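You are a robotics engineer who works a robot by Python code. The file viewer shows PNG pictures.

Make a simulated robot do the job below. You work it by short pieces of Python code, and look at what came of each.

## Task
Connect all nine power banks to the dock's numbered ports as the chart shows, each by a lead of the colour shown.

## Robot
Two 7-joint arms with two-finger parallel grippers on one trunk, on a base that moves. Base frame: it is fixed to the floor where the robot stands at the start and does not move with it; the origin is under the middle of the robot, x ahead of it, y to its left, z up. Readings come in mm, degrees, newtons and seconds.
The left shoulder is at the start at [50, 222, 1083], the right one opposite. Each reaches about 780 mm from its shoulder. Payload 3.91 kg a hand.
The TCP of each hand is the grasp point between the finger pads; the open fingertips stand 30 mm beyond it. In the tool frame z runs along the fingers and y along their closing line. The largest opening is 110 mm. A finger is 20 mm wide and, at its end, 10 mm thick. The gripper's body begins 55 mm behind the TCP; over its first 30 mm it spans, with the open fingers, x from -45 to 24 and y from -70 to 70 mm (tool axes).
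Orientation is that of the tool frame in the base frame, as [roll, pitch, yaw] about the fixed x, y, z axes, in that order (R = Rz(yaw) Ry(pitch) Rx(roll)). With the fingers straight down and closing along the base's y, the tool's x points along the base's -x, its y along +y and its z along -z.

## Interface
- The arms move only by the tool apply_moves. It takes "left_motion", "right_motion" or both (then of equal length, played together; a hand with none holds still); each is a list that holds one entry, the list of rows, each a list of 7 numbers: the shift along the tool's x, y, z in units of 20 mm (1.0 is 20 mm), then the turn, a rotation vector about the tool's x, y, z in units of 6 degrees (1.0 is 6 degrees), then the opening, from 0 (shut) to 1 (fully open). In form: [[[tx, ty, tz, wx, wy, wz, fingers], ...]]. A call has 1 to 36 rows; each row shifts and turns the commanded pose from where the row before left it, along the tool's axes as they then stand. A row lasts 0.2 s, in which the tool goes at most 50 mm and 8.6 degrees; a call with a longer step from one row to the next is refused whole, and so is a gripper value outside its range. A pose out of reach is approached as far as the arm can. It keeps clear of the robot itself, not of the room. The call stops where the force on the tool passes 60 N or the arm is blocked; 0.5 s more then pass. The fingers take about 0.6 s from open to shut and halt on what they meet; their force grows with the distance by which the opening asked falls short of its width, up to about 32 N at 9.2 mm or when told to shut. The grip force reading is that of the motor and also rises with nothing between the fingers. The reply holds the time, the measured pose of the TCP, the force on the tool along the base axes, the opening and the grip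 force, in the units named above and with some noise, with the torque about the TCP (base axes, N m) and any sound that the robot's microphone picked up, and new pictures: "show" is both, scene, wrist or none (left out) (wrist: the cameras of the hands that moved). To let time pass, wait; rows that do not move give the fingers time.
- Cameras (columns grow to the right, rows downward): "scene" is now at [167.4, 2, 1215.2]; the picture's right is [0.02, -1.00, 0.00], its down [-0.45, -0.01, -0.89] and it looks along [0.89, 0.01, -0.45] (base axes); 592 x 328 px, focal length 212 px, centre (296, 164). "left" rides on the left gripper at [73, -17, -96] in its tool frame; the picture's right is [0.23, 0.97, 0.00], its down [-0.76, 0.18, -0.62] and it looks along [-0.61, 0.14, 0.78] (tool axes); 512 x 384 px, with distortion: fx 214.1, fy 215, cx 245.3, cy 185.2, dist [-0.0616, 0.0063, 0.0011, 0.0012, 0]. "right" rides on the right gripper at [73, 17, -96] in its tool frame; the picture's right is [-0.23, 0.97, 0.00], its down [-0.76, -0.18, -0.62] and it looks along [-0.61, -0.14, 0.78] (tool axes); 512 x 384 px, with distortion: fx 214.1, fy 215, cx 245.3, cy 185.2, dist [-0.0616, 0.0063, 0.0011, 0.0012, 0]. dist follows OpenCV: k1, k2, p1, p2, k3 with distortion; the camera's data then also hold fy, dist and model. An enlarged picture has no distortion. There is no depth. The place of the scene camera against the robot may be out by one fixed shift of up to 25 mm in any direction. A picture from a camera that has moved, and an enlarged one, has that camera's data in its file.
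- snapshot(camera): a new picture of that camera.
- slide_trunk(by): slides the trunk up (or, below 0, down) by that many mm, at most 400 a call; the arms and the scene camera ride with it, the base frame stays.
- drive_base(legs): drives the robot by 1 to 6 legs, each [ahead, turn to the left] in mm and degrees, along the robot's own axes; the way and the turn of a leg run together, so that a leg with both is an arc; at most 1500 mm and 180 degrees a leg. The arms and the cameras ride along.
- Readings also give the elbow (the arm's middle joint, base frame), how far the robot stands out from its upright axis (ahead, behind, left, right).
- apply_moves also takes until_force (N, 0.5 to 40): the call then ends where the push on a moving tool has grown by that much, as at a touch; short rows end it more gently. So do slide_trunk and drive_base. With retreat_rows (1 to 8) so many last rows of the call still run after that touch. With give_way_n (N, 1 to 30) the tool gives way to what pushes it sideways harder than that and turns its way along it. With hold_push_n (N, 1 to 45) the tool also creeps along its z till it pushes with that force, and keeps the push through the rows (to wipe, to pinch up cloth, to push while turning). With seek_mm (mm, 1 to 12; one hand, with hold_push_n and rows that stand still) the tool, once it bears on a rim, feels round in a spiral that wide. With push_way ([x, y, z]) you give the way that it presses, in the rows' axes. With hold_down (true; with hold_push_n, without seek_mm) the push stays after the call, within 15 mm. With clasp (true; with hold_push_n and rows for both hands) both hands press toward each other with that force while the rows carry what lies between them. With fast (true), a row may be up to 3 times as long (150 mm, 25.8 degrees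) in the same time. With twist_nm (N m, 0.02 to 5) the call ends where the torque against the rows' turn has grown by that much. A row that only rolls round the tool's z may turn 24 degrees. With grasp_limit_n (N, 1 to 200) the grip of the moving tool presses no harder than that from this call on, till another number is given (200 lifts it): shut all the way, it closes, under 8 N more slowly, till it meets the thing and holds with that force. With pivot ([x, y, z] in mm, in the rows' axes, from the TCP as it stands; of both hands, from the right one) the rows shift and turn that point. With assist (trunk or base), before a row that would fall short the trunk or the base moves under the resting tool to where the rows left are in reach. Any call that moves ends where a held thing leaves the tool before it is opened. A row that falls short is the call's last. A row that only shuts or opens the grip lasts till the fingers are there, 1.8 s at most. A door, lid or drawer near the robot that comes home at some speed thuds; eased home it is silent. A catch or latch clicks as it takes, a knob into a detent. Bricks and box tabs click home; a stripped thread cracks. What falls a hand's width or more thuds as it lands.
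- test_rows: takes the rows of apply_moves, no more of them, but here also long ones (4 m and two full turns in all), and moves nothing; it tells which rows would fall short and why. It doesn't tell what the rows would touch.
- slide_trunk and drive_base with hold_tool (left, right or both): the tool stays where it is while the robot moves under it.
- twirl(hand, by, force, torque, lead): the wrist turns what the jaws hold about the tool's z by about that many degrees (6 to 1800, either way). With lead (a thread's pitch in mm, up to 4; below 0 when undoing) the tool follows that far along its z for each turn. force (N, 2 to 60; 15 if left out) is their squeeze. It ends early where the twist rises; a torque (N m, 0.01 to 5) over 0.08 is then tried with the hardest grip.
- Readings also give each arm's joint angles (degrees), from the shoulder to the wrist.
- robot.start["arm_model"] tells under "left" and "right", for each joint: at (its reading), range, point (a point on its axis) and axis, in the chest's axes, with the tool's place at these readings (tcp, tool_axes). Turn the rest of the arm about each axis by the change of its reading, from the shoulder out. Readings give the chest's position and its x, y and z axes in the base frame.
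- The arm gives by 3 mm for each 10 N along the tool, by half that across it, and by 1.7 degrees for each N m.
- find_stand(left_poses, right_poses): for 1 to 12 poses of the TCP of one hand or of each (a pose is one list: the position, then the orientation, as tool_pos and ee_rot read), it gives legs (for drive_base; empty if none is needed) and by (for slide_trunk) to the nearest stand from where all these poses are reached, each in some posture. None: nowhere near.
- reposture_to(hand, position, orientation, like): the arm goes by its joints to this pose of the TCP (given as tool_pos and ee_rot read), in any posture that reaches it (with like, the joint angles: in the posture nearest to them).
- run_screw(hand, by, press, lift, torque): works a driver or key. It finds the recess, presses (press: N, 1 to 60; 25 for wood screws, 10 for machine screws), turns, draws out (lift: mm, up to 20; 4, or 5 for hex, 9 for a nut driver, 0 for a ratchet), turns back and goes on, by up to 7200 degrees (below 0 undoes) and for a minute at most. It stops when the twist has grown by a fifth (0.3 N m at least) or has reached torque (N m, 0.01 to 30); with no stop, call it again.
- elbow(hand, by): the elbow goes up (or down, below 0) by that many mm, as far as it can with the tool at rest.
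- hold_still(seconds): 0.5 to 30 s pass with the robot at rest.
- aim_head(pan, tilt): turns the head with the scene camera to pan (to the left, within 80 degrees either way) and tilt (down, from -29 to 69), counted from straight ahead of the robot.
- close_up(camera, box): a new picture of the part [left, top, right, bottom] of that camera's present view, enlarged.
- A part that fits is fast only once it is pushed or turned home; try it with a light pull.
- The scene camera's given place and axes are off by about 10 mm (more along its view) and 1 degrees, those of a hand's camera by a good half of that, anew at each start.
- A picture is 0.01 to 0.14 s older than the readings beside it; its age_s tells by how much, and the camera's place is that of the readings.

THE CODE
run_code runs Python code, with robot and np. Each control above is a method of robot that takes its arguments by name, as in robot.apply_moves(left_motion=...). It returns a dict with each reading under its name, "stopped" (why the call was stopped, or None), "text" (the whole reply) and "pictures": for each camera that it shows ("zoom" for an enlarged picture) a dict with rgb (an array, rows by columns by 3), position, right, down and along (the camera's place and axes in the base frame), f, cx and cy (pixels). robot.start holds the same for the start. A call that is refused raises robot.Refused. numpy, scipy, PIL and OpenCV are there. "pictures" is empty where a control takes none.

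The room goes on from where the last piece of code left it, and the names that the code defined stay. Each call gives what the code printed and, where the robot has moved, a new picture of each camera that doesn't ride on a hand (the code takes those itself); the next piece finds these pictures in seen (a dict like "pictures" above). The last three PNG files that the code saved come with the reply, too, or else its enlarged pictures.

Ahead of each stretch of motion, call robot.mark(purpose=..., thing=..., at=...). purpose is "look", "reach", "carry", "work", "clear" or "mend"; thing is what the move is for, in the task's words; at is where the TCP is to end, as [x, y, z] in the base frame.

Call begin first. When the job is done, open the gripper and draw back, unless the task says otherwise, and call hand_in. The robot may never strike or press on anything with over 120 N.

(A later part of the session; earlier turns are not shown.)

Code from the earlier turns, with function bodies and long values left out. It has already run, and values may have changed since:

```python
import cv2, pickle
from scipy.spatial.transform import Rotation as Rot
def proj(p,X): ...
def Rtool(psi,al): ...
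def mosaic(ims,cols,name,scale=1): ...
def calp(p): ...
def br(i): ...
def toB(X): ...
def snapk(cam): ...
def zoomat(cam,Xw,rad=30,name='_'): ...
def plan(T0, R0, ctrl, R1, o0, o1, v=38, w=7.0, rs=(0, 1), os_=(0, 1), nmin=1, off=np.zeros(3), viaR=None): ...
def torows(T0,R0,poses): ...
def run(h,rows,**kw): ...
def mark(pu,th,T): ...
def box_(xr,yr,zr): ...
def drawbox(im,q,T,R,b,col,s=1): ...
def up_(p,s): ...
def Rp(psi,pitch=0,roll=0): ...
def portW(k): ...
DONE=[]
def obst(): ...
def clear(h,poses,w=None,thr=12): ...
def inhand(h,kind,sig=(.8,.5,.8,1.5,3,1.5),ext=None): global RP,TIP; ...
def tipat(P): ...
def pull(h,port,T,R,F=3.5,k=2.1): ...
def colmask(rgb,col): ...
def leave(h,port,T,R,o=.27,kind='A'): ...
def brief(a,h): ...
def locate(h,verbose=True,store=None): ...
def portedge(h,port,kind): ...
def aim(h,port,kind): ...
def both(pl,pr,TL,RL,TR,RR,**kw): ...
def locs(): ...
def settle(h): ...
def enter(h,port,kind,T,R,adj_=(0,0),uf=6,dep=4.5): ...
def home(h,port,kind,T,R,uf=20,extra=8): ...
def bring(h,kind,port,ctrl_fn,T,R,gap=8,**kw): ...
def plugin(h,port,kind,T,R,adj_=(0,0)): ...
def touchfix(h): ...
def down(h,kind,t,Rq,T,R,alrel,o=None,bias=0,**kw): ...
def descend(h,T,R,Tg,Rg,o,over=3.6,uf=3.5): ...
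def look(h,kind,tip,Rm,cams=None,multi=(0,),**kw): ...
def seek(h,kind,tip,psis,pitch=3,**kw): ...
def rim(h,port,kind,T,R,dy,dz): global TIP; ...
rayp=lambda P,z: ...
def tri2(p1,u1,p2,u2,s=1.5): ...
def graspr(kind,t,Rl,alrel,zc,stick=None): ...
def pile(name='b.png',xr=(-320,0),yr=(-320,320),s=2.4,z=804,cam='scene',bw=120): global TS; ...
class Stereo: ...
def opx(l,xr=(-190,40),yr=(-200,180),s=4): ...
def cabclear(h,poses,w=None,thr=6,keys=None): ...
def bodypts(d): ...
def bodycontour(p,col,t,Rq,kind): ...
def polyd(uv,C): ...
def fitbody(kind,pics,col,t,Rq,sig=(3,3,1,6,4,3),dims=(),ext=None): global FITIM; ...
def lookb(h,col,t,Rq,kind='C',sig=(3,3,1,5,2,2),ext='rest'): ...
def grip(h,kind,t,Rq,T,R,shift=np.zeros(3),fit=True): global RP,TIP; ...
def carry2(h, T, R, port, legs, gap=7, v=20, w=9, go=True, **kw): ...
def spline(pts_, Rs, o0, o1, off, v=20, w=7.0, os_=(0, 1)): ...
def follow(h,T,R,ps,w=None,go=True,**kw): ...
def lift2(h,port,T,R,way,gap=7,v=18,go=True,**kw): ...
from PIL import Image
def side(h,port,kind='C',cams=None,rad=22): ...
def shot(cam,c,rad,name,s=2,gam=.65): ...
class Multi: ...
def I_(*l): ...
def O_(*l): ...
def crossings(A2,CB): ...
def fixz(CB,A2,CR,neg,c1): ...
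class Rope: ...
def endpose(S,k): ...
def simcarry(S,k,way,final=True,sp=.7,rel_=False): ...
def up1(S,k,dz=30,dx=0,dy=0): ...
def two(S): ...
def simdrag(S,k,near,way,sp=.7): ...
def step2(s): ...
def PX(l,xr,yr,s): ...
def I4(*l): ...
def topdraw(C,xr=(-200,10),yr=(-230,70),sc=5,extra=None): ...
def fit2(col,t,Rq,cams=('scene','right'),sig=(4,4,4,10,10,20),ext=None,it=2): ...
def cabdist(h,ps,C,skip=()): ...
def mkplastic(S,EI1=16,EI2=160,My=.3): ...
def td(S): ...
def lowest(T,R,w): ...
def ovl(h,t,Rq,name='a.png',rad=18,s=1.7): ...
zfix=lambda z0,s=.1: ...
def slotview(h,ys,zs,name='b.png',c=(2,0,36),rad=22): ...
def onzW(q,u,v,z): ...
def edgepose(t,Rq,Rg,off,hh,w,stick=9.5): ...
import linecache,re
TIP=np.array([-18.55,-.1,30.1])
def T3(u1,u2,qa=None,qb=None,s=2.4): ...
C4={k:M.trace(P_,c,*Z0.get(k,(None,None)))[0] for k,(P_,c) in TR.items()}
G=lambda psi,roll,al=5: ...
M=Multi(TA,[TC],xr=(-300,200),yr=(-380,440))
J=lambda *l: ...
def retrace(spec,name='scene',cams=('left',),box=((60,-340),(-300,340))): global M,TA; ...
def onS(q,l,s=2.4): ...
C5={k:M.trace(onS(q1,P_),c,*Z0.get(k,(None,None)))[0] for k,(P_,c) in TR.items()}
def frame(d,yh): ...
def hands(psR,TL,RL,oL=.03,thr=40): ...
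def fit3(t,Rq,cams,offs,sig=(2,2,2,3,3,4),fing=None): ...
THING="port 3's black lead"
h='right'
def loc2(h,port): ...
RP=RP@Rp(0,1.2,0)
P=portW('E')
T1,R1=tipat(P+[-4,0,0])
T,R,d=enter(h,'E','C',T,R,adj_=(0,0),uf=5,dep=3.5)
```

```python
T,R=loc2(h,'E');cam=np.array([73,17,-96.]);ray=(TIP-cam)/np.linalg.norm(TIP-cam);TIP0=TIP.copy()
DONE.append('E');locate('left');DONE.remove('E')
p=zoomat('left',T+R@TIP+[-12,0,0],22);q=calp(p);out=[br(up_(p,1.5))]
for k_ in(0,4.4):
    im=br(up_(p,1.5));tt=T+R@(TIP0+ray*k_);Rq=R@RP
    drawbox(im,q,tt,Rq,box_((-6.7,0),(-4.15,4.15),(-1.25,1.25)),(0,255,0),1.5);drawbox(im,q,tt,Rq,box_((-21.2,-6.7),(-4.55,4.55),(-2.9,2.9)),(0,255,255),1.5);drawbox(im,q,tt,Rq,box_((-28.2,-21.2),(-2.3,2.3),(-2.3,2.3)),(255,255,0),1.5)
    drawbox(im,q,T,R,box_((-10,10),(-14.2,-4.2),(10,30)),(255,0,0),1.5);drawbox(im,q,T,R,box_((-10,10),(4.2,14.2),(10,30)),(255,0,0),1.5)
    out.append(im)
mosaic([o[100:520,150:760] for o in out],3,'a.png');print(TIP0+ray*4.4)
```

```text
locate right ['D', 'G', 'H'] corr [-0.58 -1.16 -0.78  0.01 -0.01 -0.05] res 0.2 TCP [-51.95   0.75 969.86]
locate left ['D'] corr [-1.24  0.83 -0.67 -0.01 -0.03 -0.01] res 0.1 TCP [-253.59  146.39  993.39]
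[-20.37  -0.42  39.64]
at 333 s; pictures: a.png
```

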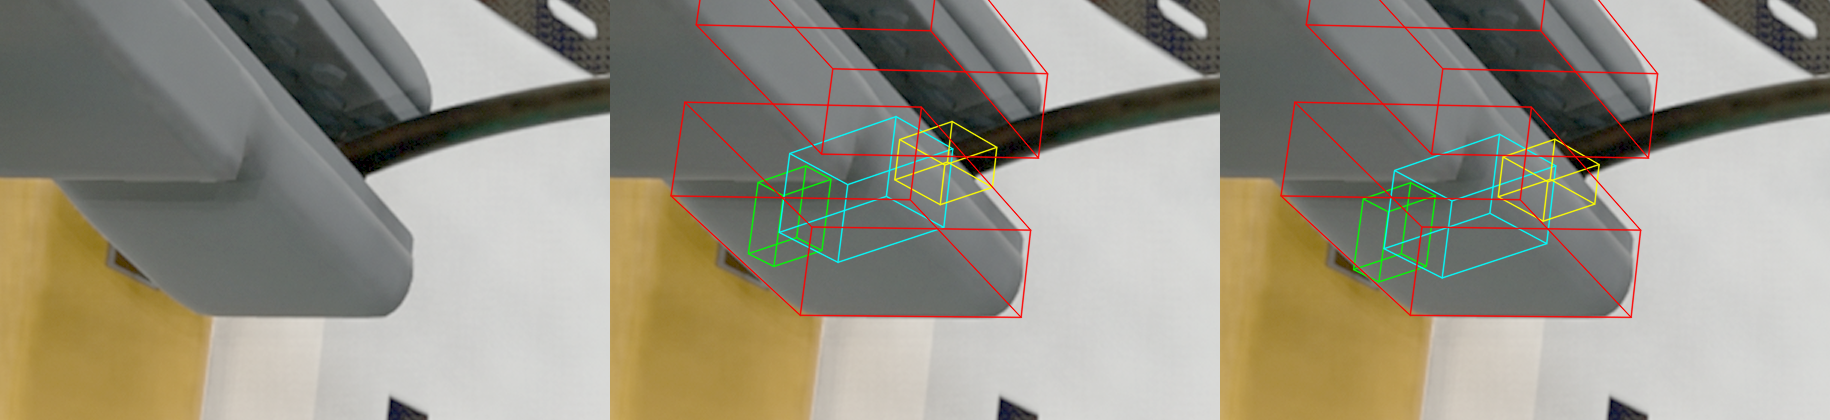

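```python
a=run(h,torows(T,R,[(T+[1,-.3,0],R,0),(T+[2,-.6,0],R,0),(T+[2,-.6,0],R,0),(T+[2,-.6,0],R,0)]));settle(h);T,R=loc2(h,'E');print('tip',T+R@TIP-P);side(h,'E',cams=(h,))
```

```text
right t=334.3 TCP [-50.1  -0.7 969.6] psi -0.1 al 26.5 roll 0.1 F [-1.  -0.5  0.3] grip 8.3 31.7 q [99, 14, -105, 83, -105, 70, -105] | 
locate right ['D', 'G', 'H'] corr [-0.79 -0.04 -0.98  0.   -0.02  0.02] res 0.1 TCP [-50.64  -0.22 969.9 ]
tip [-2.54 -0.23  0.79]
at 334 s; pictures: scene, a.png
```

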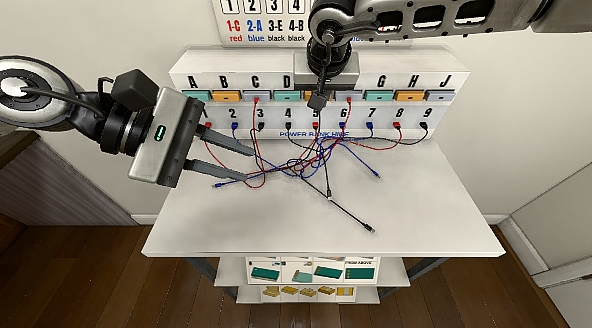

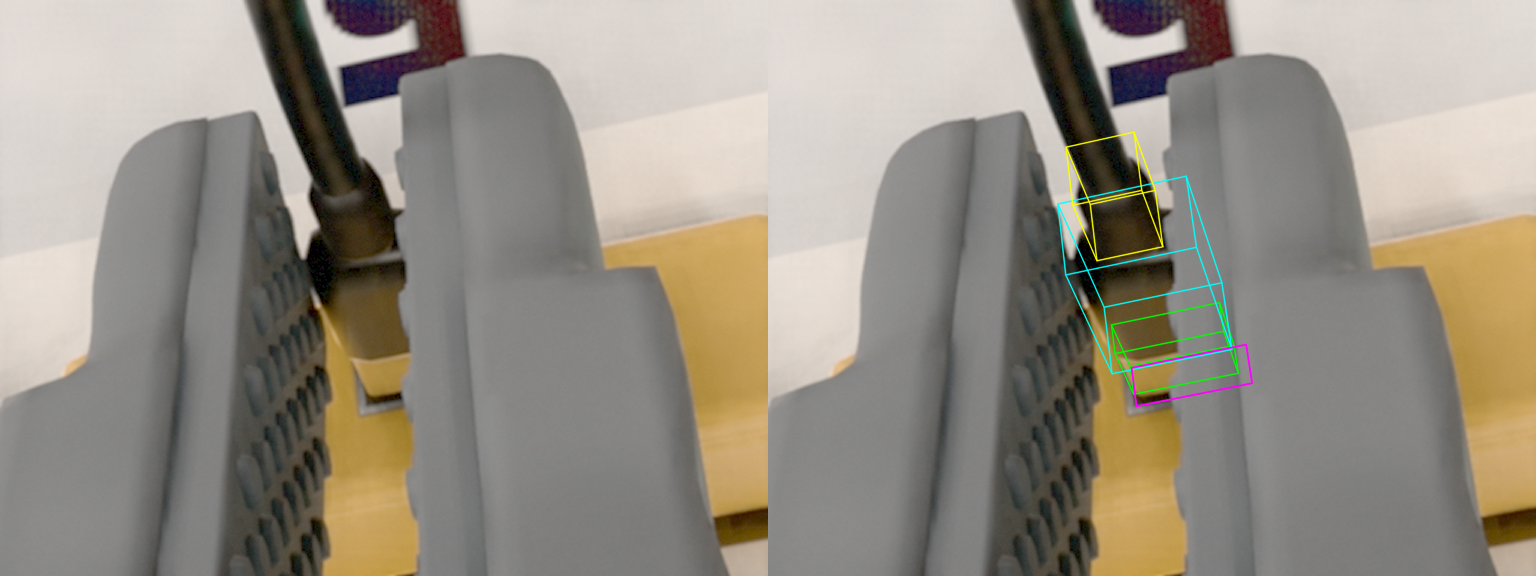

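```python
TIP=TIP0+ray*2.8;RP=RP@Rp(0,1.5,0);print(TIP,'tip',T+R@TIP-P)
T1,R1=tipat(P+[0,.1,.15])
a=run(h,torows(T,R,[(T1+[-.8,0,0],R1,0),(T1+[-.5,0,0],R1,0)]));settle(h);T,R=loc2(h,'E');print('tip',T+R@TIP-P);side(h,'E',cams=(h,))
```

```text
[-19.47  -0.25  38.33] tip [-0.1  -0.52 -0.56]
right t=334.9 TCP [-50.9  -0.5 968.6] psi -0.2 al 27.5 roll -0.1 F [-0.   0.1 -0.7] grip 8.3 32.1 q [99, 14, -106, 84, -107, 69, -104] | 
locate right ['D', 'G', 'H'] corr [-0.45 -0.59 -0.15  0.   -0.   -0.04] res 0.2 TCP [-51.09   0.63 969.32]
tip [-0.13  0.27 -0.56]
at 335 s; pictures: scene, a.png
```

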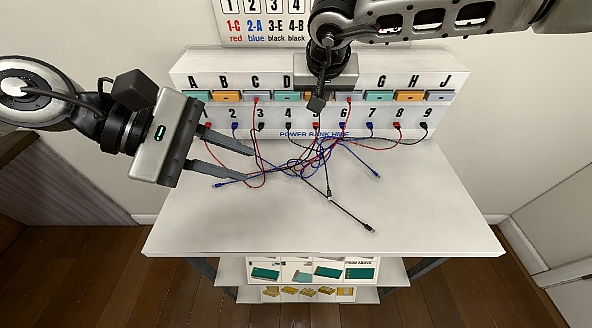

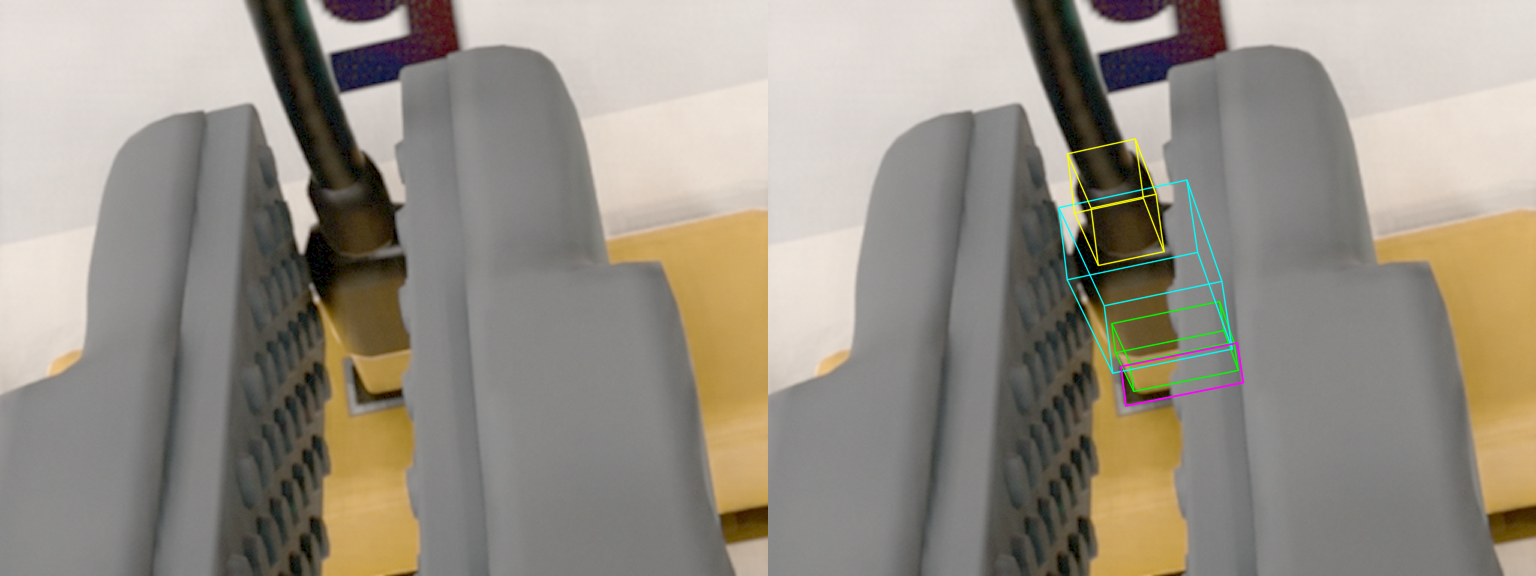

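```python
mark('work',THING+' into bank E',T+[6.8,0,.6])
a=run(h,torows(T,R,[(T+[-.2,-.1,.7],R,0),(T+[1.2,-.2,.8],R,0),(T+[2.6,-.2,.8],R,0),(T+[4,-.2,.8],R,0)]),until_force=5);settle(h);T,R=loc2(h,'E');print('tip',T+R@TIP-P);side(h,'E',cams=(h,))
```

```text
right t=336.5 TCP [-50.6  -0.4 969.7] psi -0.1 al 27.4 roll 0.0 F [-1.8 -0.2 -1.5] grip 8.3 32.3 q [99, 14, -105, 83, -106, 69, -105] | stopped in row 4 (right hand): the force on the tool changed by as muc
locate right ['D', 'G', 'H'] corr [ 0.03  0.16 -0.83 -0.   -0.03  0.03] res 0.4 TCP [-49.61  -0.35 969.34]
tip [ 1.35 -0.61 -0.53]
at 336 s; pictures: scene, a.png
```

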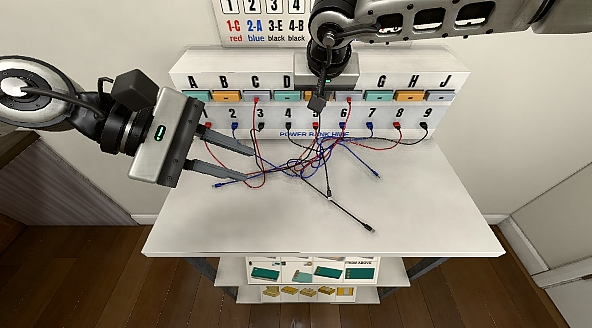

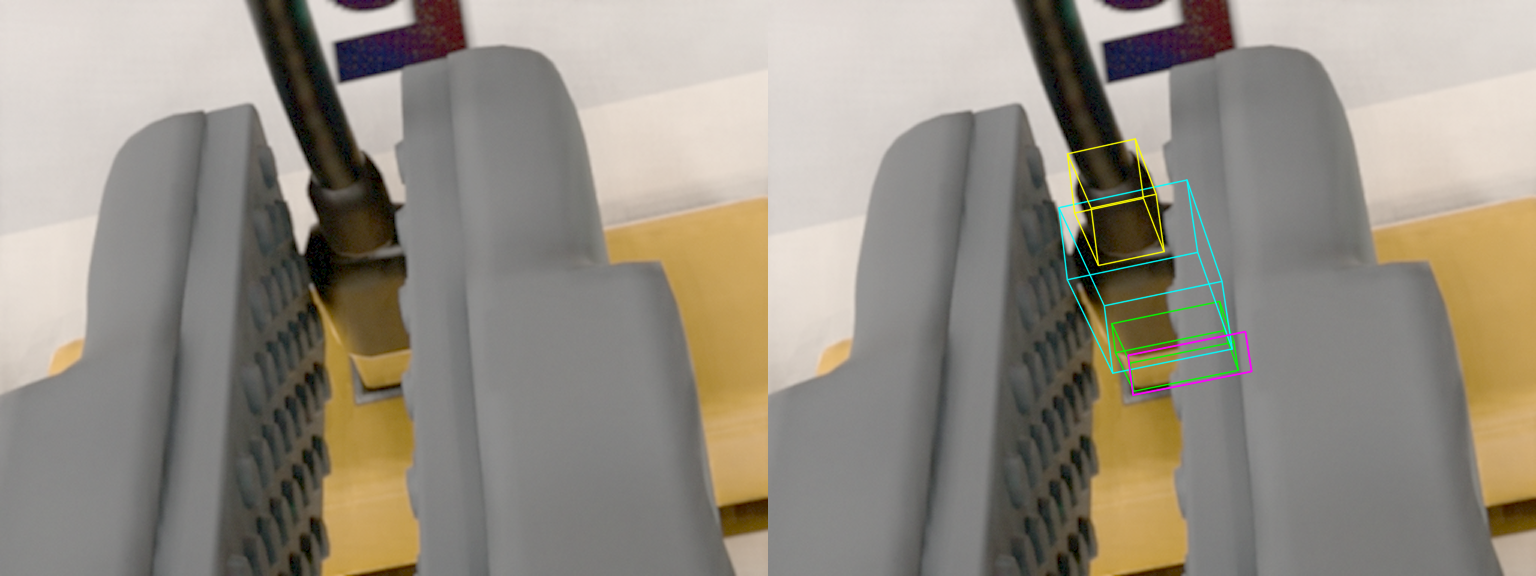

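```python
T,R,sn=home(h,'E','C',T,R,uf=13,extra=4);print(sn)
```

```text
right t=337.7 TCP [-43.8   0.7 970.2] psi -0.2 al 26.8 roll -0.1 F [-8.4 -1.5 -0.2] grip 8.3 32.3 q [99, 13, -105, 81, -105, 69, -107] | 
    ['heard: snap']
tip [ 6.35  0.06 -0.51] torque [-0.04  0.21 -0.03]
True
at 338 s; pictures: scene, a.png
```

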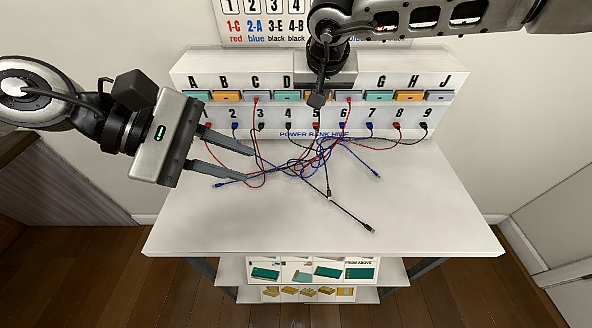

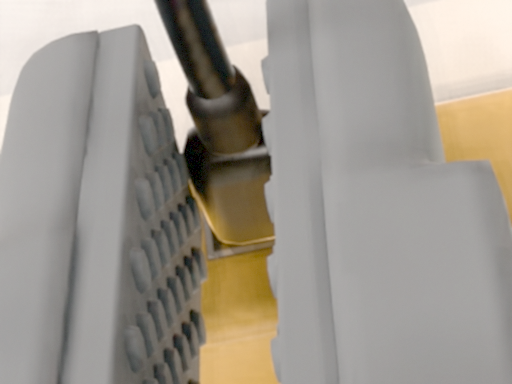

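```python
T,R=pull(h,'E',T,R,F=2.5,k=2.0)
locs();locate('left');q1=calp(shot('scene',[-110,0,835],75,'a.png',s=2.4));q2=calp(shot('left',[-110,0,835],85,'b.png',s=2.4));Image.fromarray(br(up_(snapk('right'),2.4))).save('c.png')
```

```text
right t=338.4 TCP [-44.1   0.5 969.8] psi 0.1 al 27.5 roll 0.2 F [ 4.4  2.2 -2.5] grip 8.3 31.8 q [99, 14, -105, 82, -106, 69, -106] | 
moved [-0.17 -0.12 -0.42] tip [ 6.49  0.1  -0.5 ]
scene corr [-0.07  0.19 -0.03 -0.    0.01 -0.  ] 5
locate left ['D'] corr [ 0.51 -0.23  0.38  0.    0.02  0.01] res 0.1 TCP [-253.21  146.73  992.92]
at 338 s; pictures: scene, a.png, b.png, c.png
```

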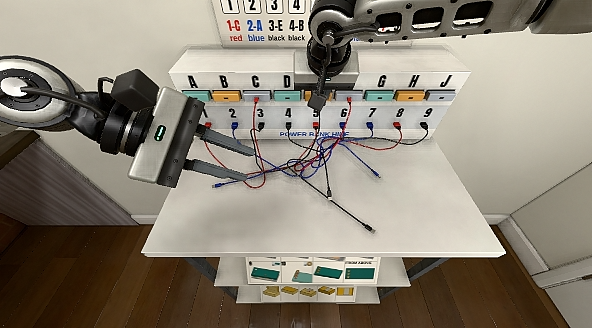

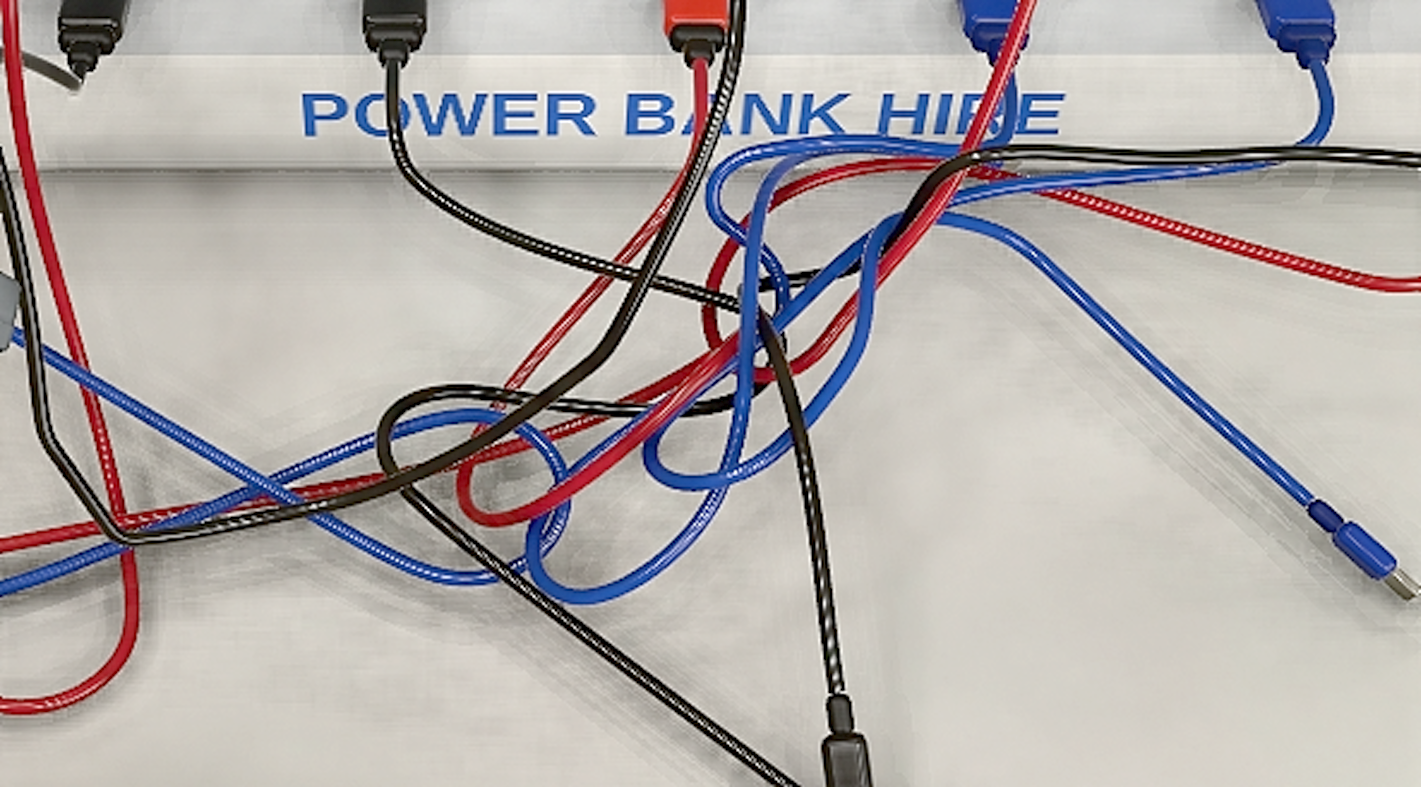

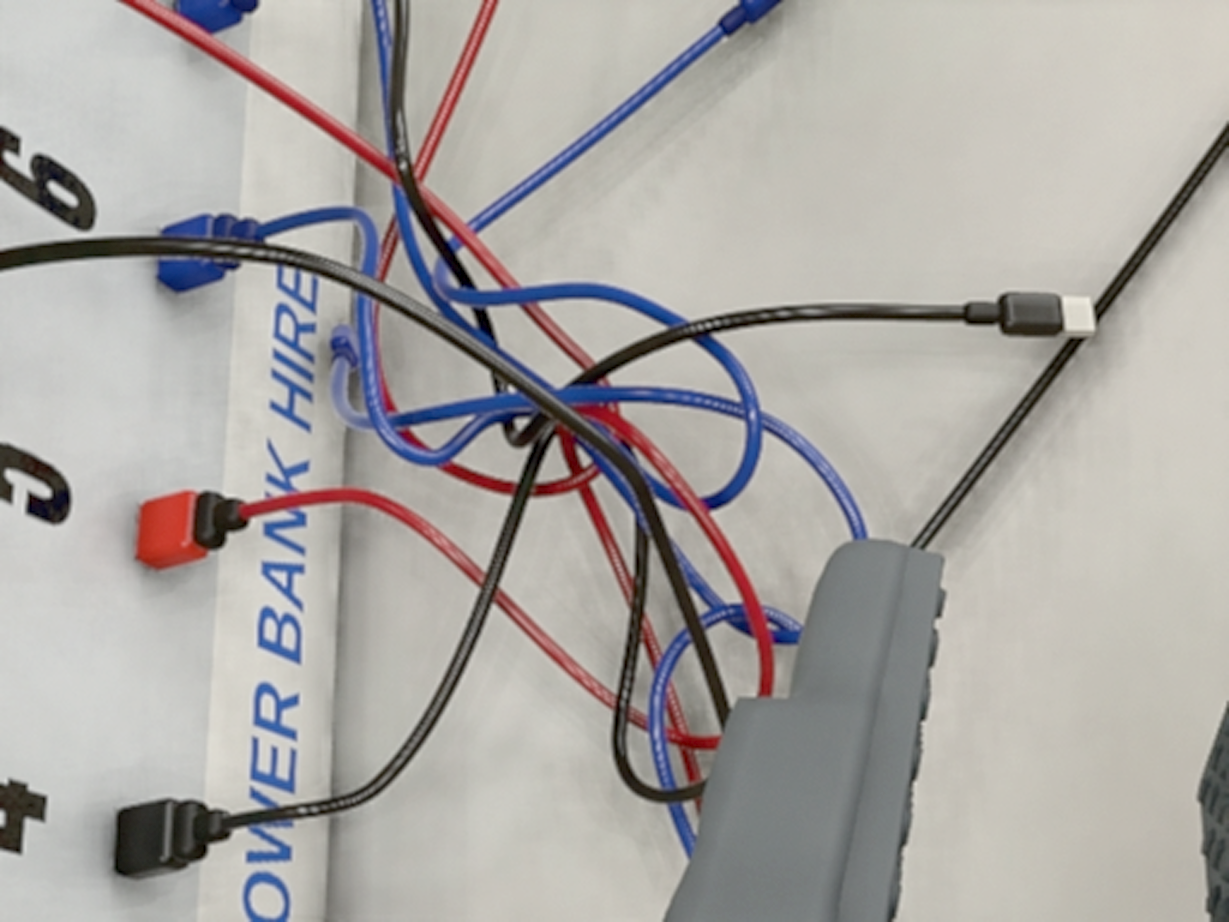

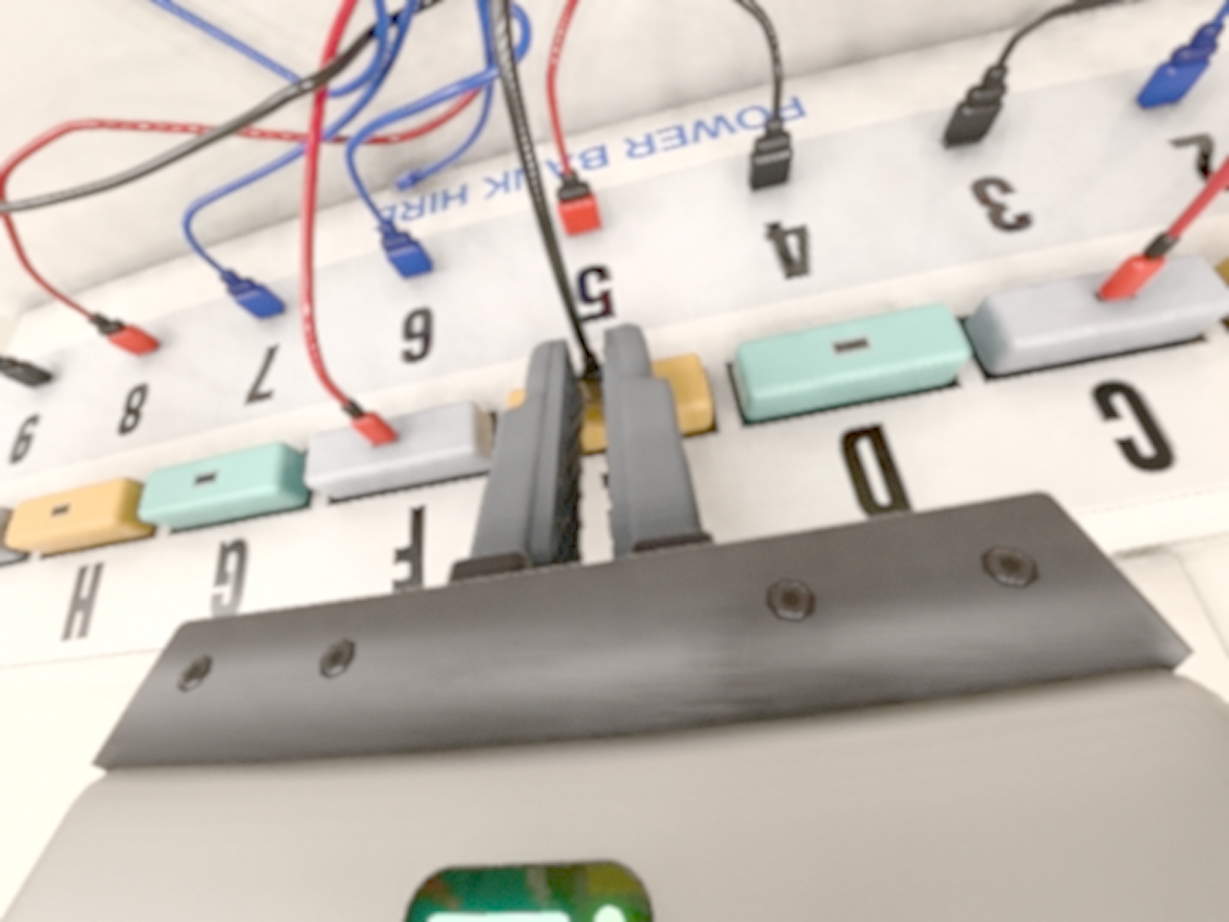

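```python
retrace(None,cams=('left','right'))
TR={'K1':([735,5,722,100,690,185,645,280,605,355,540,405,450,460,360,497,260,520,170,534,120,535,80,490,45,440,25,300,0,160],'k'),
'B2':([900,150,830,150,785,168,760,215,748,300,745,400,735,465,700,530,650,575,590,598,550,588,531,555,536,520,570,478,620,440,700,385],'b'),
'B3':([1410,590,1320,510,1200,400,1100,300,1020,240,960,218,900,218,872,255,865,320,840,385,790,440,745,472,700,483,665,475,650,450,662,420,720,370,800,305,880,235,960,200],'b'),
'K2':([760,310,785,380,810,480,828,600,838,700,850,780],'k'),
'R1':([700,60,698,150,665,210,590,300,515,385,475,450,465,495,490,520,540,505,620,440,690,380,735,340],'r'),
'K3':([760,385,700,408,600,405,520,395,450,390,405,405,384,445,410,495,500,565,620,650,790,785],'k'),
'B1':([20,330,150,410,290,497,380,550,460,578,520,565,560,520,558,470,530,430,480,413,400,430,280,475,130,540,0,585],'b')}
Z0={'K1':(935,None),'B3':(803,None),'R1':(857,None)}
C5={k:M.trace(onS(q1,P_),c,*Z0.get(k,(None,None)))[0] for k,(P_,c) in TR.items()}
Image.fromarray(topdraw(C5,xr=(-240,10),yr=(-170,170),sc=3.9)).save('a.png')
for k in ('K1','B2','B3','K2'): print(k,[tuple(int(round(x)) for x in p) for p in C5[k][::4]])
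im=br(up_(zoomat('left',[-110,0,835],85),2.4))
for k in C5:
    for u,v in proj(q2,toB(C5[k]))*2.4: cv2.circle(im,(int(u),int(v)),2,(0,255,0) if k[0]!='B' else (255,255,0),-1)
Image.fromarray(im).save('b.png')
```

```text
Traceback (most recent call last):
  File "code262", line 10, in <module>
    C5={k:M.trace(onS(q1,P_),c,*Z0.get(k,(None,None)))[0] for k,(P_,c) in TR.items()}
                  ~~~^^^^^^^
  File "code231", line 5, in onS
    def onS(q,l,s=2.4): return [tuple(onzW(q,*px(u,v,s),804)[:2]) for u,v in zip(l[::2],l[1::2])]
                                      ~~~~^^^^^^^^^^^^^^^^^^
  File "code192", line 3, in onzW
    X=onz(q,u,v,z);return toW(X)
  File "code4", line 28, in onz
    o,d=ray(p,u,v); return o+d*(z-o[2])/d[2]
        ~~~^^^^^^^
TypeError: 'numpy.ndarray' object is not callable
at 338 s; pictures: 3117_zoom.png, 3118_zoom.png, 3119_zoom.png
```

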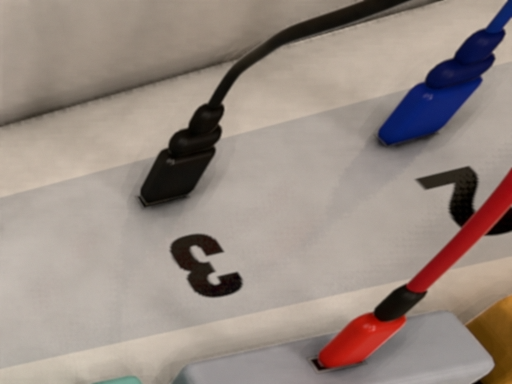

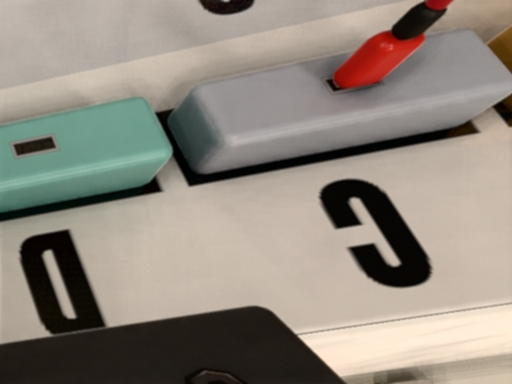

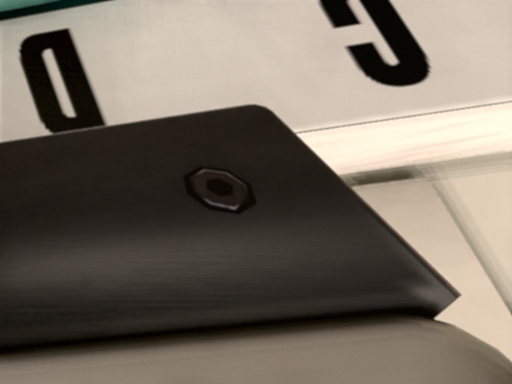

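```python
import ast,types
defs={}
for k in sorted([k for k in linecache.cache if re.fullmatch(r'code\d+',k)],key=lambda s:int(s[4:])):
    src=''.join(linecache.getlines(k))
    try: tr_=ast.parse(src)
    except Exception: continue
    for n_ in tr_.body:
        if isinstance(n_,ast.FunctionDef): defs[n_.name]=(k,ast.get_source_segment(src,n_))
bad=[n for n in defs if not callable(globals().get(n))];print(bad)
exec(defs['ray'][1],globals());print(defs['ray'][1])
used=set()
def names(co):
    s=set(co.co_names)
    for c_ in co.co_consts:
        if isinstance(c_,types.CodeType): s|=names(c_)
    return s
for n in defs:
    f=globals().get(n)
    if isinstance(f,types.FunctionType):
        g={x for x in names(f.__code__) if x in globals() and not callable(globals()[x]) and not isinstance(globals()[x],types.ModuleType)}-{'T','robot'}
        if g: print(n,sorted(g),end=' | ')
```

```text
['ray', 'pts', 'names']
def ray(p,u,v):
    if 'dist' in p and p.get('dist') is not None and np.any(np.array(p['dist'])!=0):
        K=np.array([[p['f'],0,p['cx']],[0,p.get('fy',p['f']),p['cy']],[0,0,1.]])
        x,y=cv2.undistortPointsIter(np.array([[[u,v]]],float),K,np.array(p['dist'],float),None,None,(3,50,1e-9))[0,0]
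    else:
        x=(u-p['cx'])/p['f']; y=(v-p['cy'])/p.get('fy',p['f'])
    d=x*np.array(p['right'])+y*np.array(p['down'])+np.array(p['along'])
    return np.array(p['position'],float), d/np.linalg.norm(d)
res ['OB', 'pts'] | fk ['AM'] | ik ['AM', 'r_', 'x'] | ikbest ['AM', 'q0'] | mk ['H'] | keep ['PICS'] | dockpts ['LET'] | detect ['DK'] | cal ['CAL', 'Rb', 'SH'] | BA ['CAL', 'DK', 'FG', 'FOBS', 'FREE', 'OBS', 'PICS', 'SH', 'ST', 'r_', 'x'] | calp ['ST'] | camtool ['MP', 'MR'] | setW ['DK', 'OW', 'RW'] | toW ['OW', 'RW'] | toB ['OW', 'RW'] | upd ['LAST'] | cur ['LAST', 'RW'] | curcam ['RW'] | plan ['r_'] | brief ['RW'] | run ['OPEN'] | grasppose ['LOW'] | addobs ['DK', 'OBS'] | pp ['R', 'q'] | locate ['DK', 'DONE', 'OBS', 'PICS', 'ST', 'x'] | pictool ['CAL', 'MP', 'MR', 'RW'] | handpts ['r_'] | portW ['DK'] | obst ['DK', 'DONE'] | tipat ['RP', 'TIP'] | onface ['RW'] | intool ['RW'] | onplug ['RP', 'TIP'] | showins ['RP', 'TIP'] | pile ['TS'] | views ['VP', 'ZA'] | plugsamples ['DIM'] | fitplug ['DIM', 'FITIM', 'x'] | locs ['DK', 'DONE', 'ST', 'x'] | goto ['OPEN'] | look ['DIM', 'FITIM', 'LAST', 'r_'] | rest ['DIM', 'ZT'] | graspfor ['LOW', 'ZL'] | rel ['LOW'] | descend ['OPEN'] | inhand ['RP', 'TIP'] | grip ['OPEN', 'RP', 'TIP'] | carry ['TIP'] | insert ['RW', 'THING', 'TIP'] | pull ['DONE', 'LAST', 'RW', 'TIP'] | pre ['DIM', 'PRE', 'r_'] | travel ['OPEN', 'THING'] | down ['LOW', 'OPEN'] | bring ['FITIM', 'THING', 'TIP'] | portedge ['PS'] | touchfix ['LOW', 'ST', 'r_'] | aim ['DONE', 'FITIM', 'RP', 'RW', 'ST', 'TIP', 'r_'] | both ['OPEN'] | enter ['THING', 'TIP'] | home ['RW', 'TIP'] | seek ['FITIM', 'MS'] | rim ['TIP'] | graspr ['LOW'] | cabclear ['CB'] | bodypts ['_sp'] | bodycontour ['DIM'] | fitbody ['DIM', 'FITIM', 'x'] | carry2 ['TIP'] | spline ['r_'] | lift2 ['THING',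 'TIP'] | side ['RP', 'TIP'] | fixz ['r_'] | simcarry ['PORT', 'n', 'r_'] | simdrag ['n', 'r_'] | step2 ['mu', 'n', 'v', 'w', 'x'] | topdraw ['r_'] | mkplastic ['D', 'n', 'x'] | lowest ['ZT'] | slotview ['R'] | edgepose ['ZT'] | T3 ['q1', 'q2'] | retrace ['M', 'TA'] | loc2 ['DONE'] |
at 338 s; pictures: none, as the robot has not moved
```

```python
C5={k:M.trace(onS(q1,P_),c,*Z0.get(k,(None,None)))[0] for k,(P_,c) in TR.items()}
Image.fromarray(topdraw(C5,xr=(-240,10),yr=(-170,170),sc=3.9)).save('a.png')
for k in ('K1','B2','B3','K2'): print(k,[tuple(int(round(x)) for x in p) for p in C5[k][::4]])
im=br(up_(zoomat('left',[-110,0,835],85),2.4))
for k in C5:
    for u,v in proj(q2,toB(C5[k]))*2.4: cv2.circle(im,(int(u),int(v)),2,(0,255,0) if k[0]!='B' else (255,255,0),-1)
Image.fromarray(im).save('b.png')
```

```text
K1 [(-100, 3, 934), (-101, 2, 928), (-106, 3, 925), (-110, 4, 921), (-113, 6, 917), (-116, 8, 912), (-120, 10, 908), (-123, 13, 903), (-127, 15, 898), (-130, 18, 892), (-133, 21, 886), (-135, 24, 880), (-136, 29, 871), (-135, 36, 862), (-134, 43, 853), (-133, 52, 844), (-133, 61, 838), (-137, 70, 835), (-141, 81, 835), (-144, 92, 835), (-147, 103, 835), (-149, 114, 835), (-149, 125, 833), (-140, 134, 832), (-130, 140, 832), (-120, 146, 832), (-110, 150, 832), (-99, 153, 832), (-88, 155, 832), (-76, 156, 832), (-64, 157, 832), (-54, 159, 833), (-46, 161, 836), (-40, 165, 839)]
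B2 [(-68, -41, 868), (-68, -31, 869), (-67, -21, 866), (-67, -15, 860), (-77, -11, 860), (-90, -8, 862), (-100, -6, 862), (-111, -5, 863), (-119, -4, 861), (-127, -4, 858), (-135, -3, 854), (-142, -2, 850), (-148, 2, 846), (-154, 7, 841), (-159, 13, 837), (-162, 22, 832), (-161, 33, 829), (-151, 40, 827), (-138, 39, 826), (-128, 34, 826), (-122, 26, 828), (-116, 17, 830), (-111, 9, 832)]
B3 [(-140, -154, 803), (-131, -146, 806), (-124, -138, 809), (-116, -131, 812), (-109, -123, 815), (-101, -116, 818), (-93, -109, 820), (-83, -104, 820), (-74, -98, 822), (-68, -90, 826), (-64, -82, 832), (-64, -71, 839), (-68, -59, 848), (-74, -46, 856), (-85, -36, 861), (-98, -32, 862), (-108, -30, 862), (-118, -28, 862), (-126, -25, 860), (-133, -20, 858), (-140, -14, 857), (-146, -7, 855), (-150, 2, 853), (-158, 14, 863), (-159, 18, 874), (-151, 14, 875), (-139, 6, 870), (-124, -2, 862), (-109, -11, 854), (-97, -19, 851), (-89, -26, 851), (-82, -33, 852), (-75, -41, 852), (-69, -50, 852)]
K2 [(-111, -8, 862), (-121, -10, 862), (-132, -11, 862), (-141, -13, 861), (-150, -14, 858), (-157, -15, 855), (-164, -17, 850), (-172, -18, 846), (-180, -18, 840), (-188, -19, 836), (-197, -19, 833), (-207, -20, 830)]
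at 338 s; pictures: a.png, b.png
```

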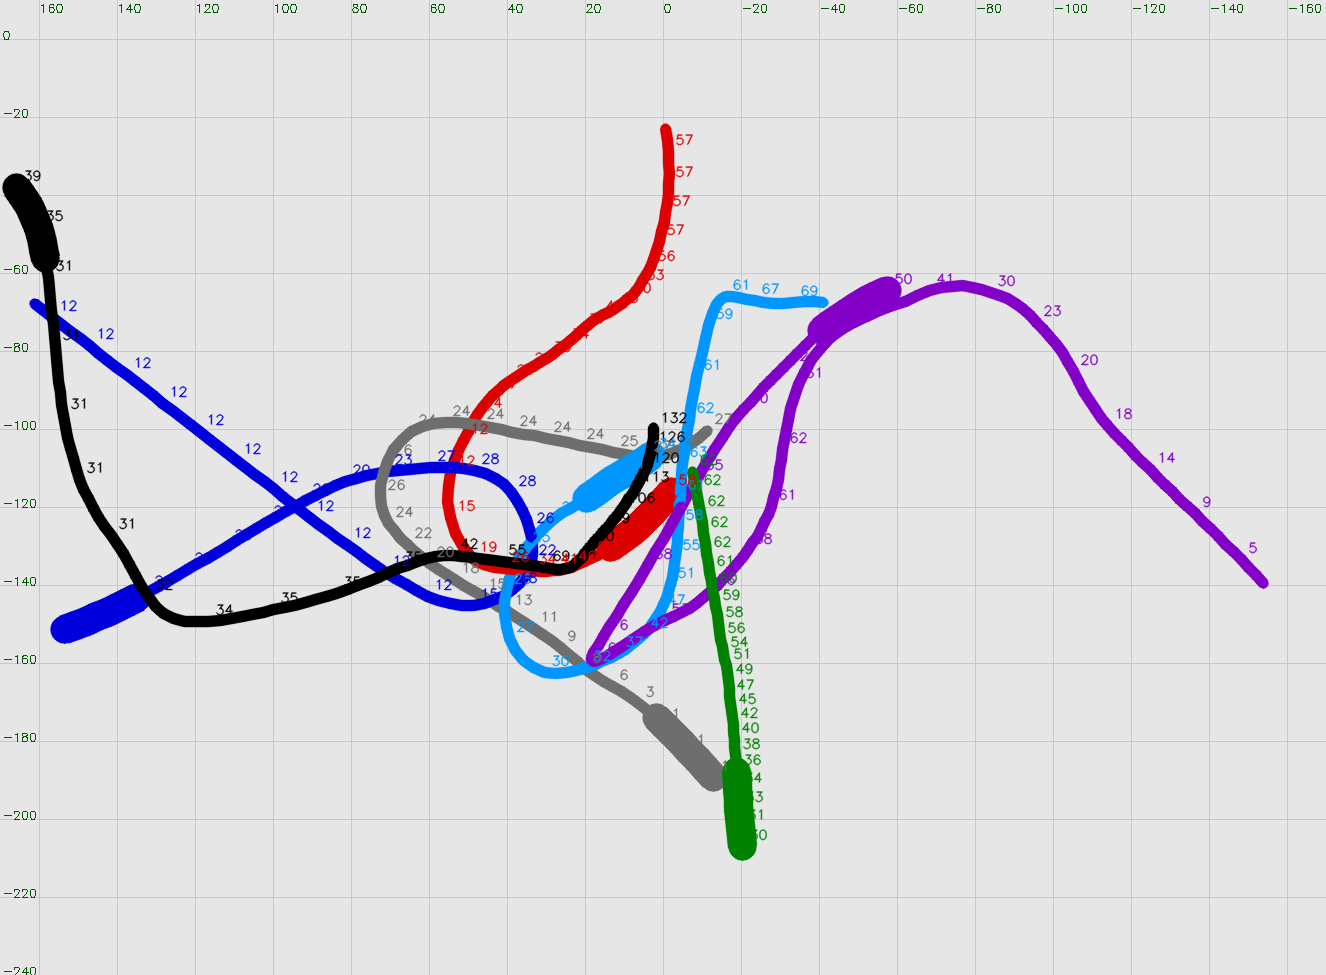

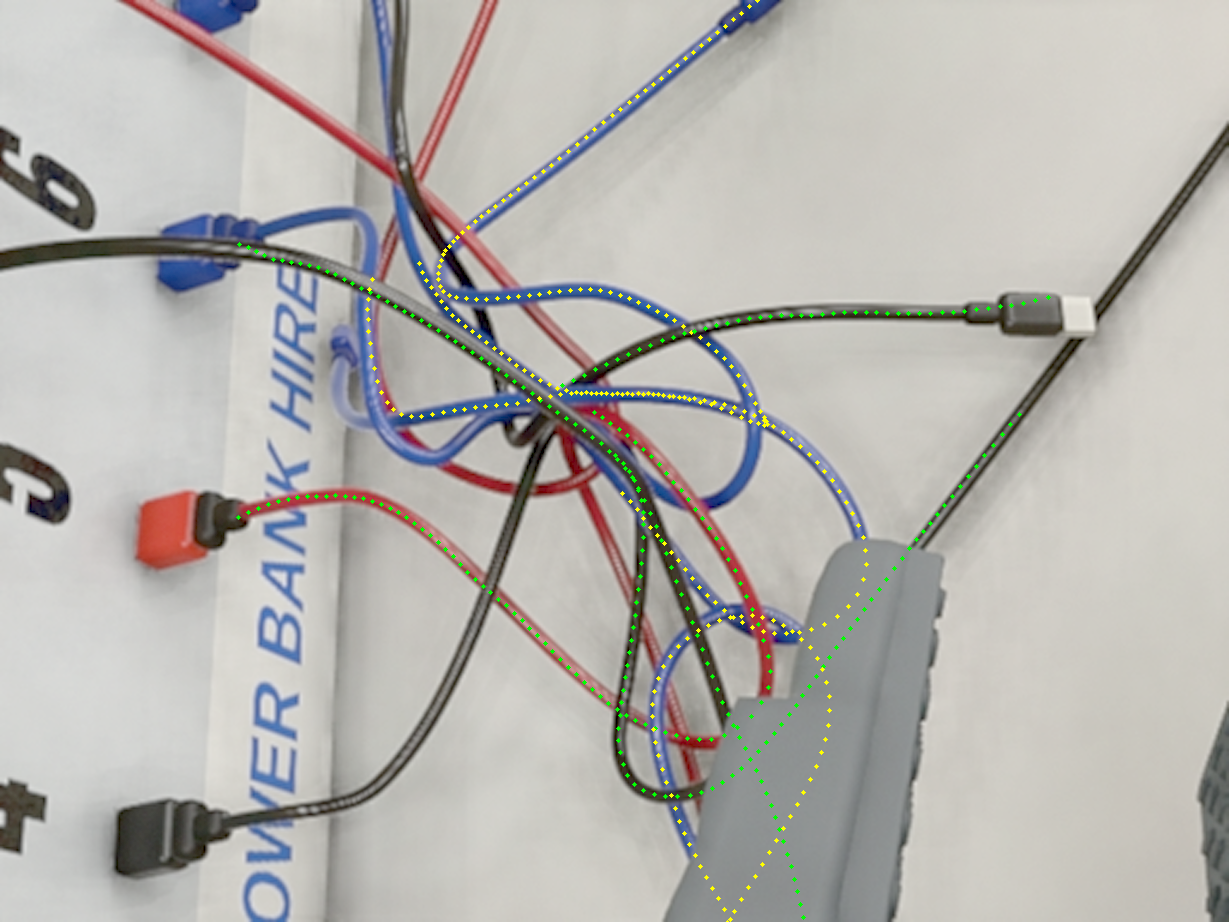

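```python
h='right';T,R=locate(h,False)
pre_=leave(h,'E',T,R,o=.2,kind='C');Ts,Rs,o0=pre_[-1]
T1=np.array([-135,-110,1010.]);R1=Rtool(12,8)
ps2=plan(Ts,Rs,[Ts+[-18,0,28],T1],R1,o0,.18,v=30);clear(h,ps2);cabdist(h,ps2,{'K1':C5['K1'],'R3':C4['R3']})
mark('clear',"port 3's black lead",T1);a=follow(h,T,R,pre_+ps2)
locs();T,R=locate(h);Image.fromarray(br(up_(snapk(h),2.4))).save('a.png');q1=calp(shot('scene',[-110,0,835],75,'b.png',s=2.4))
```

```text
clearance {} of 7
cables {}
clearance {('fing', 'banks'): (4.9, 0), ('fing', 'E'): (4.1, 0)} of 10
right t=342.1 TCP [-137.6 -108.2 1011.1] psi 11.6 al 8.3 roll -0.2 F [-0.7 -0.3  0.6] grip 20.8 0.0 q [104, 36, -100, 101, -86, 82, -127] | 
scene corr [ 0.04  0.12  0.09 -0.   -0.   -0.01] 4
locate right ['B', 'D', 'H', 'J'] corr [-0.79  0.24  0.58 -0.   -0.01  0.  ] res 0.3 TCP [-137.3  -108.49 1010.89]
at 342 s; pictures: scene, a.png, b.png
```

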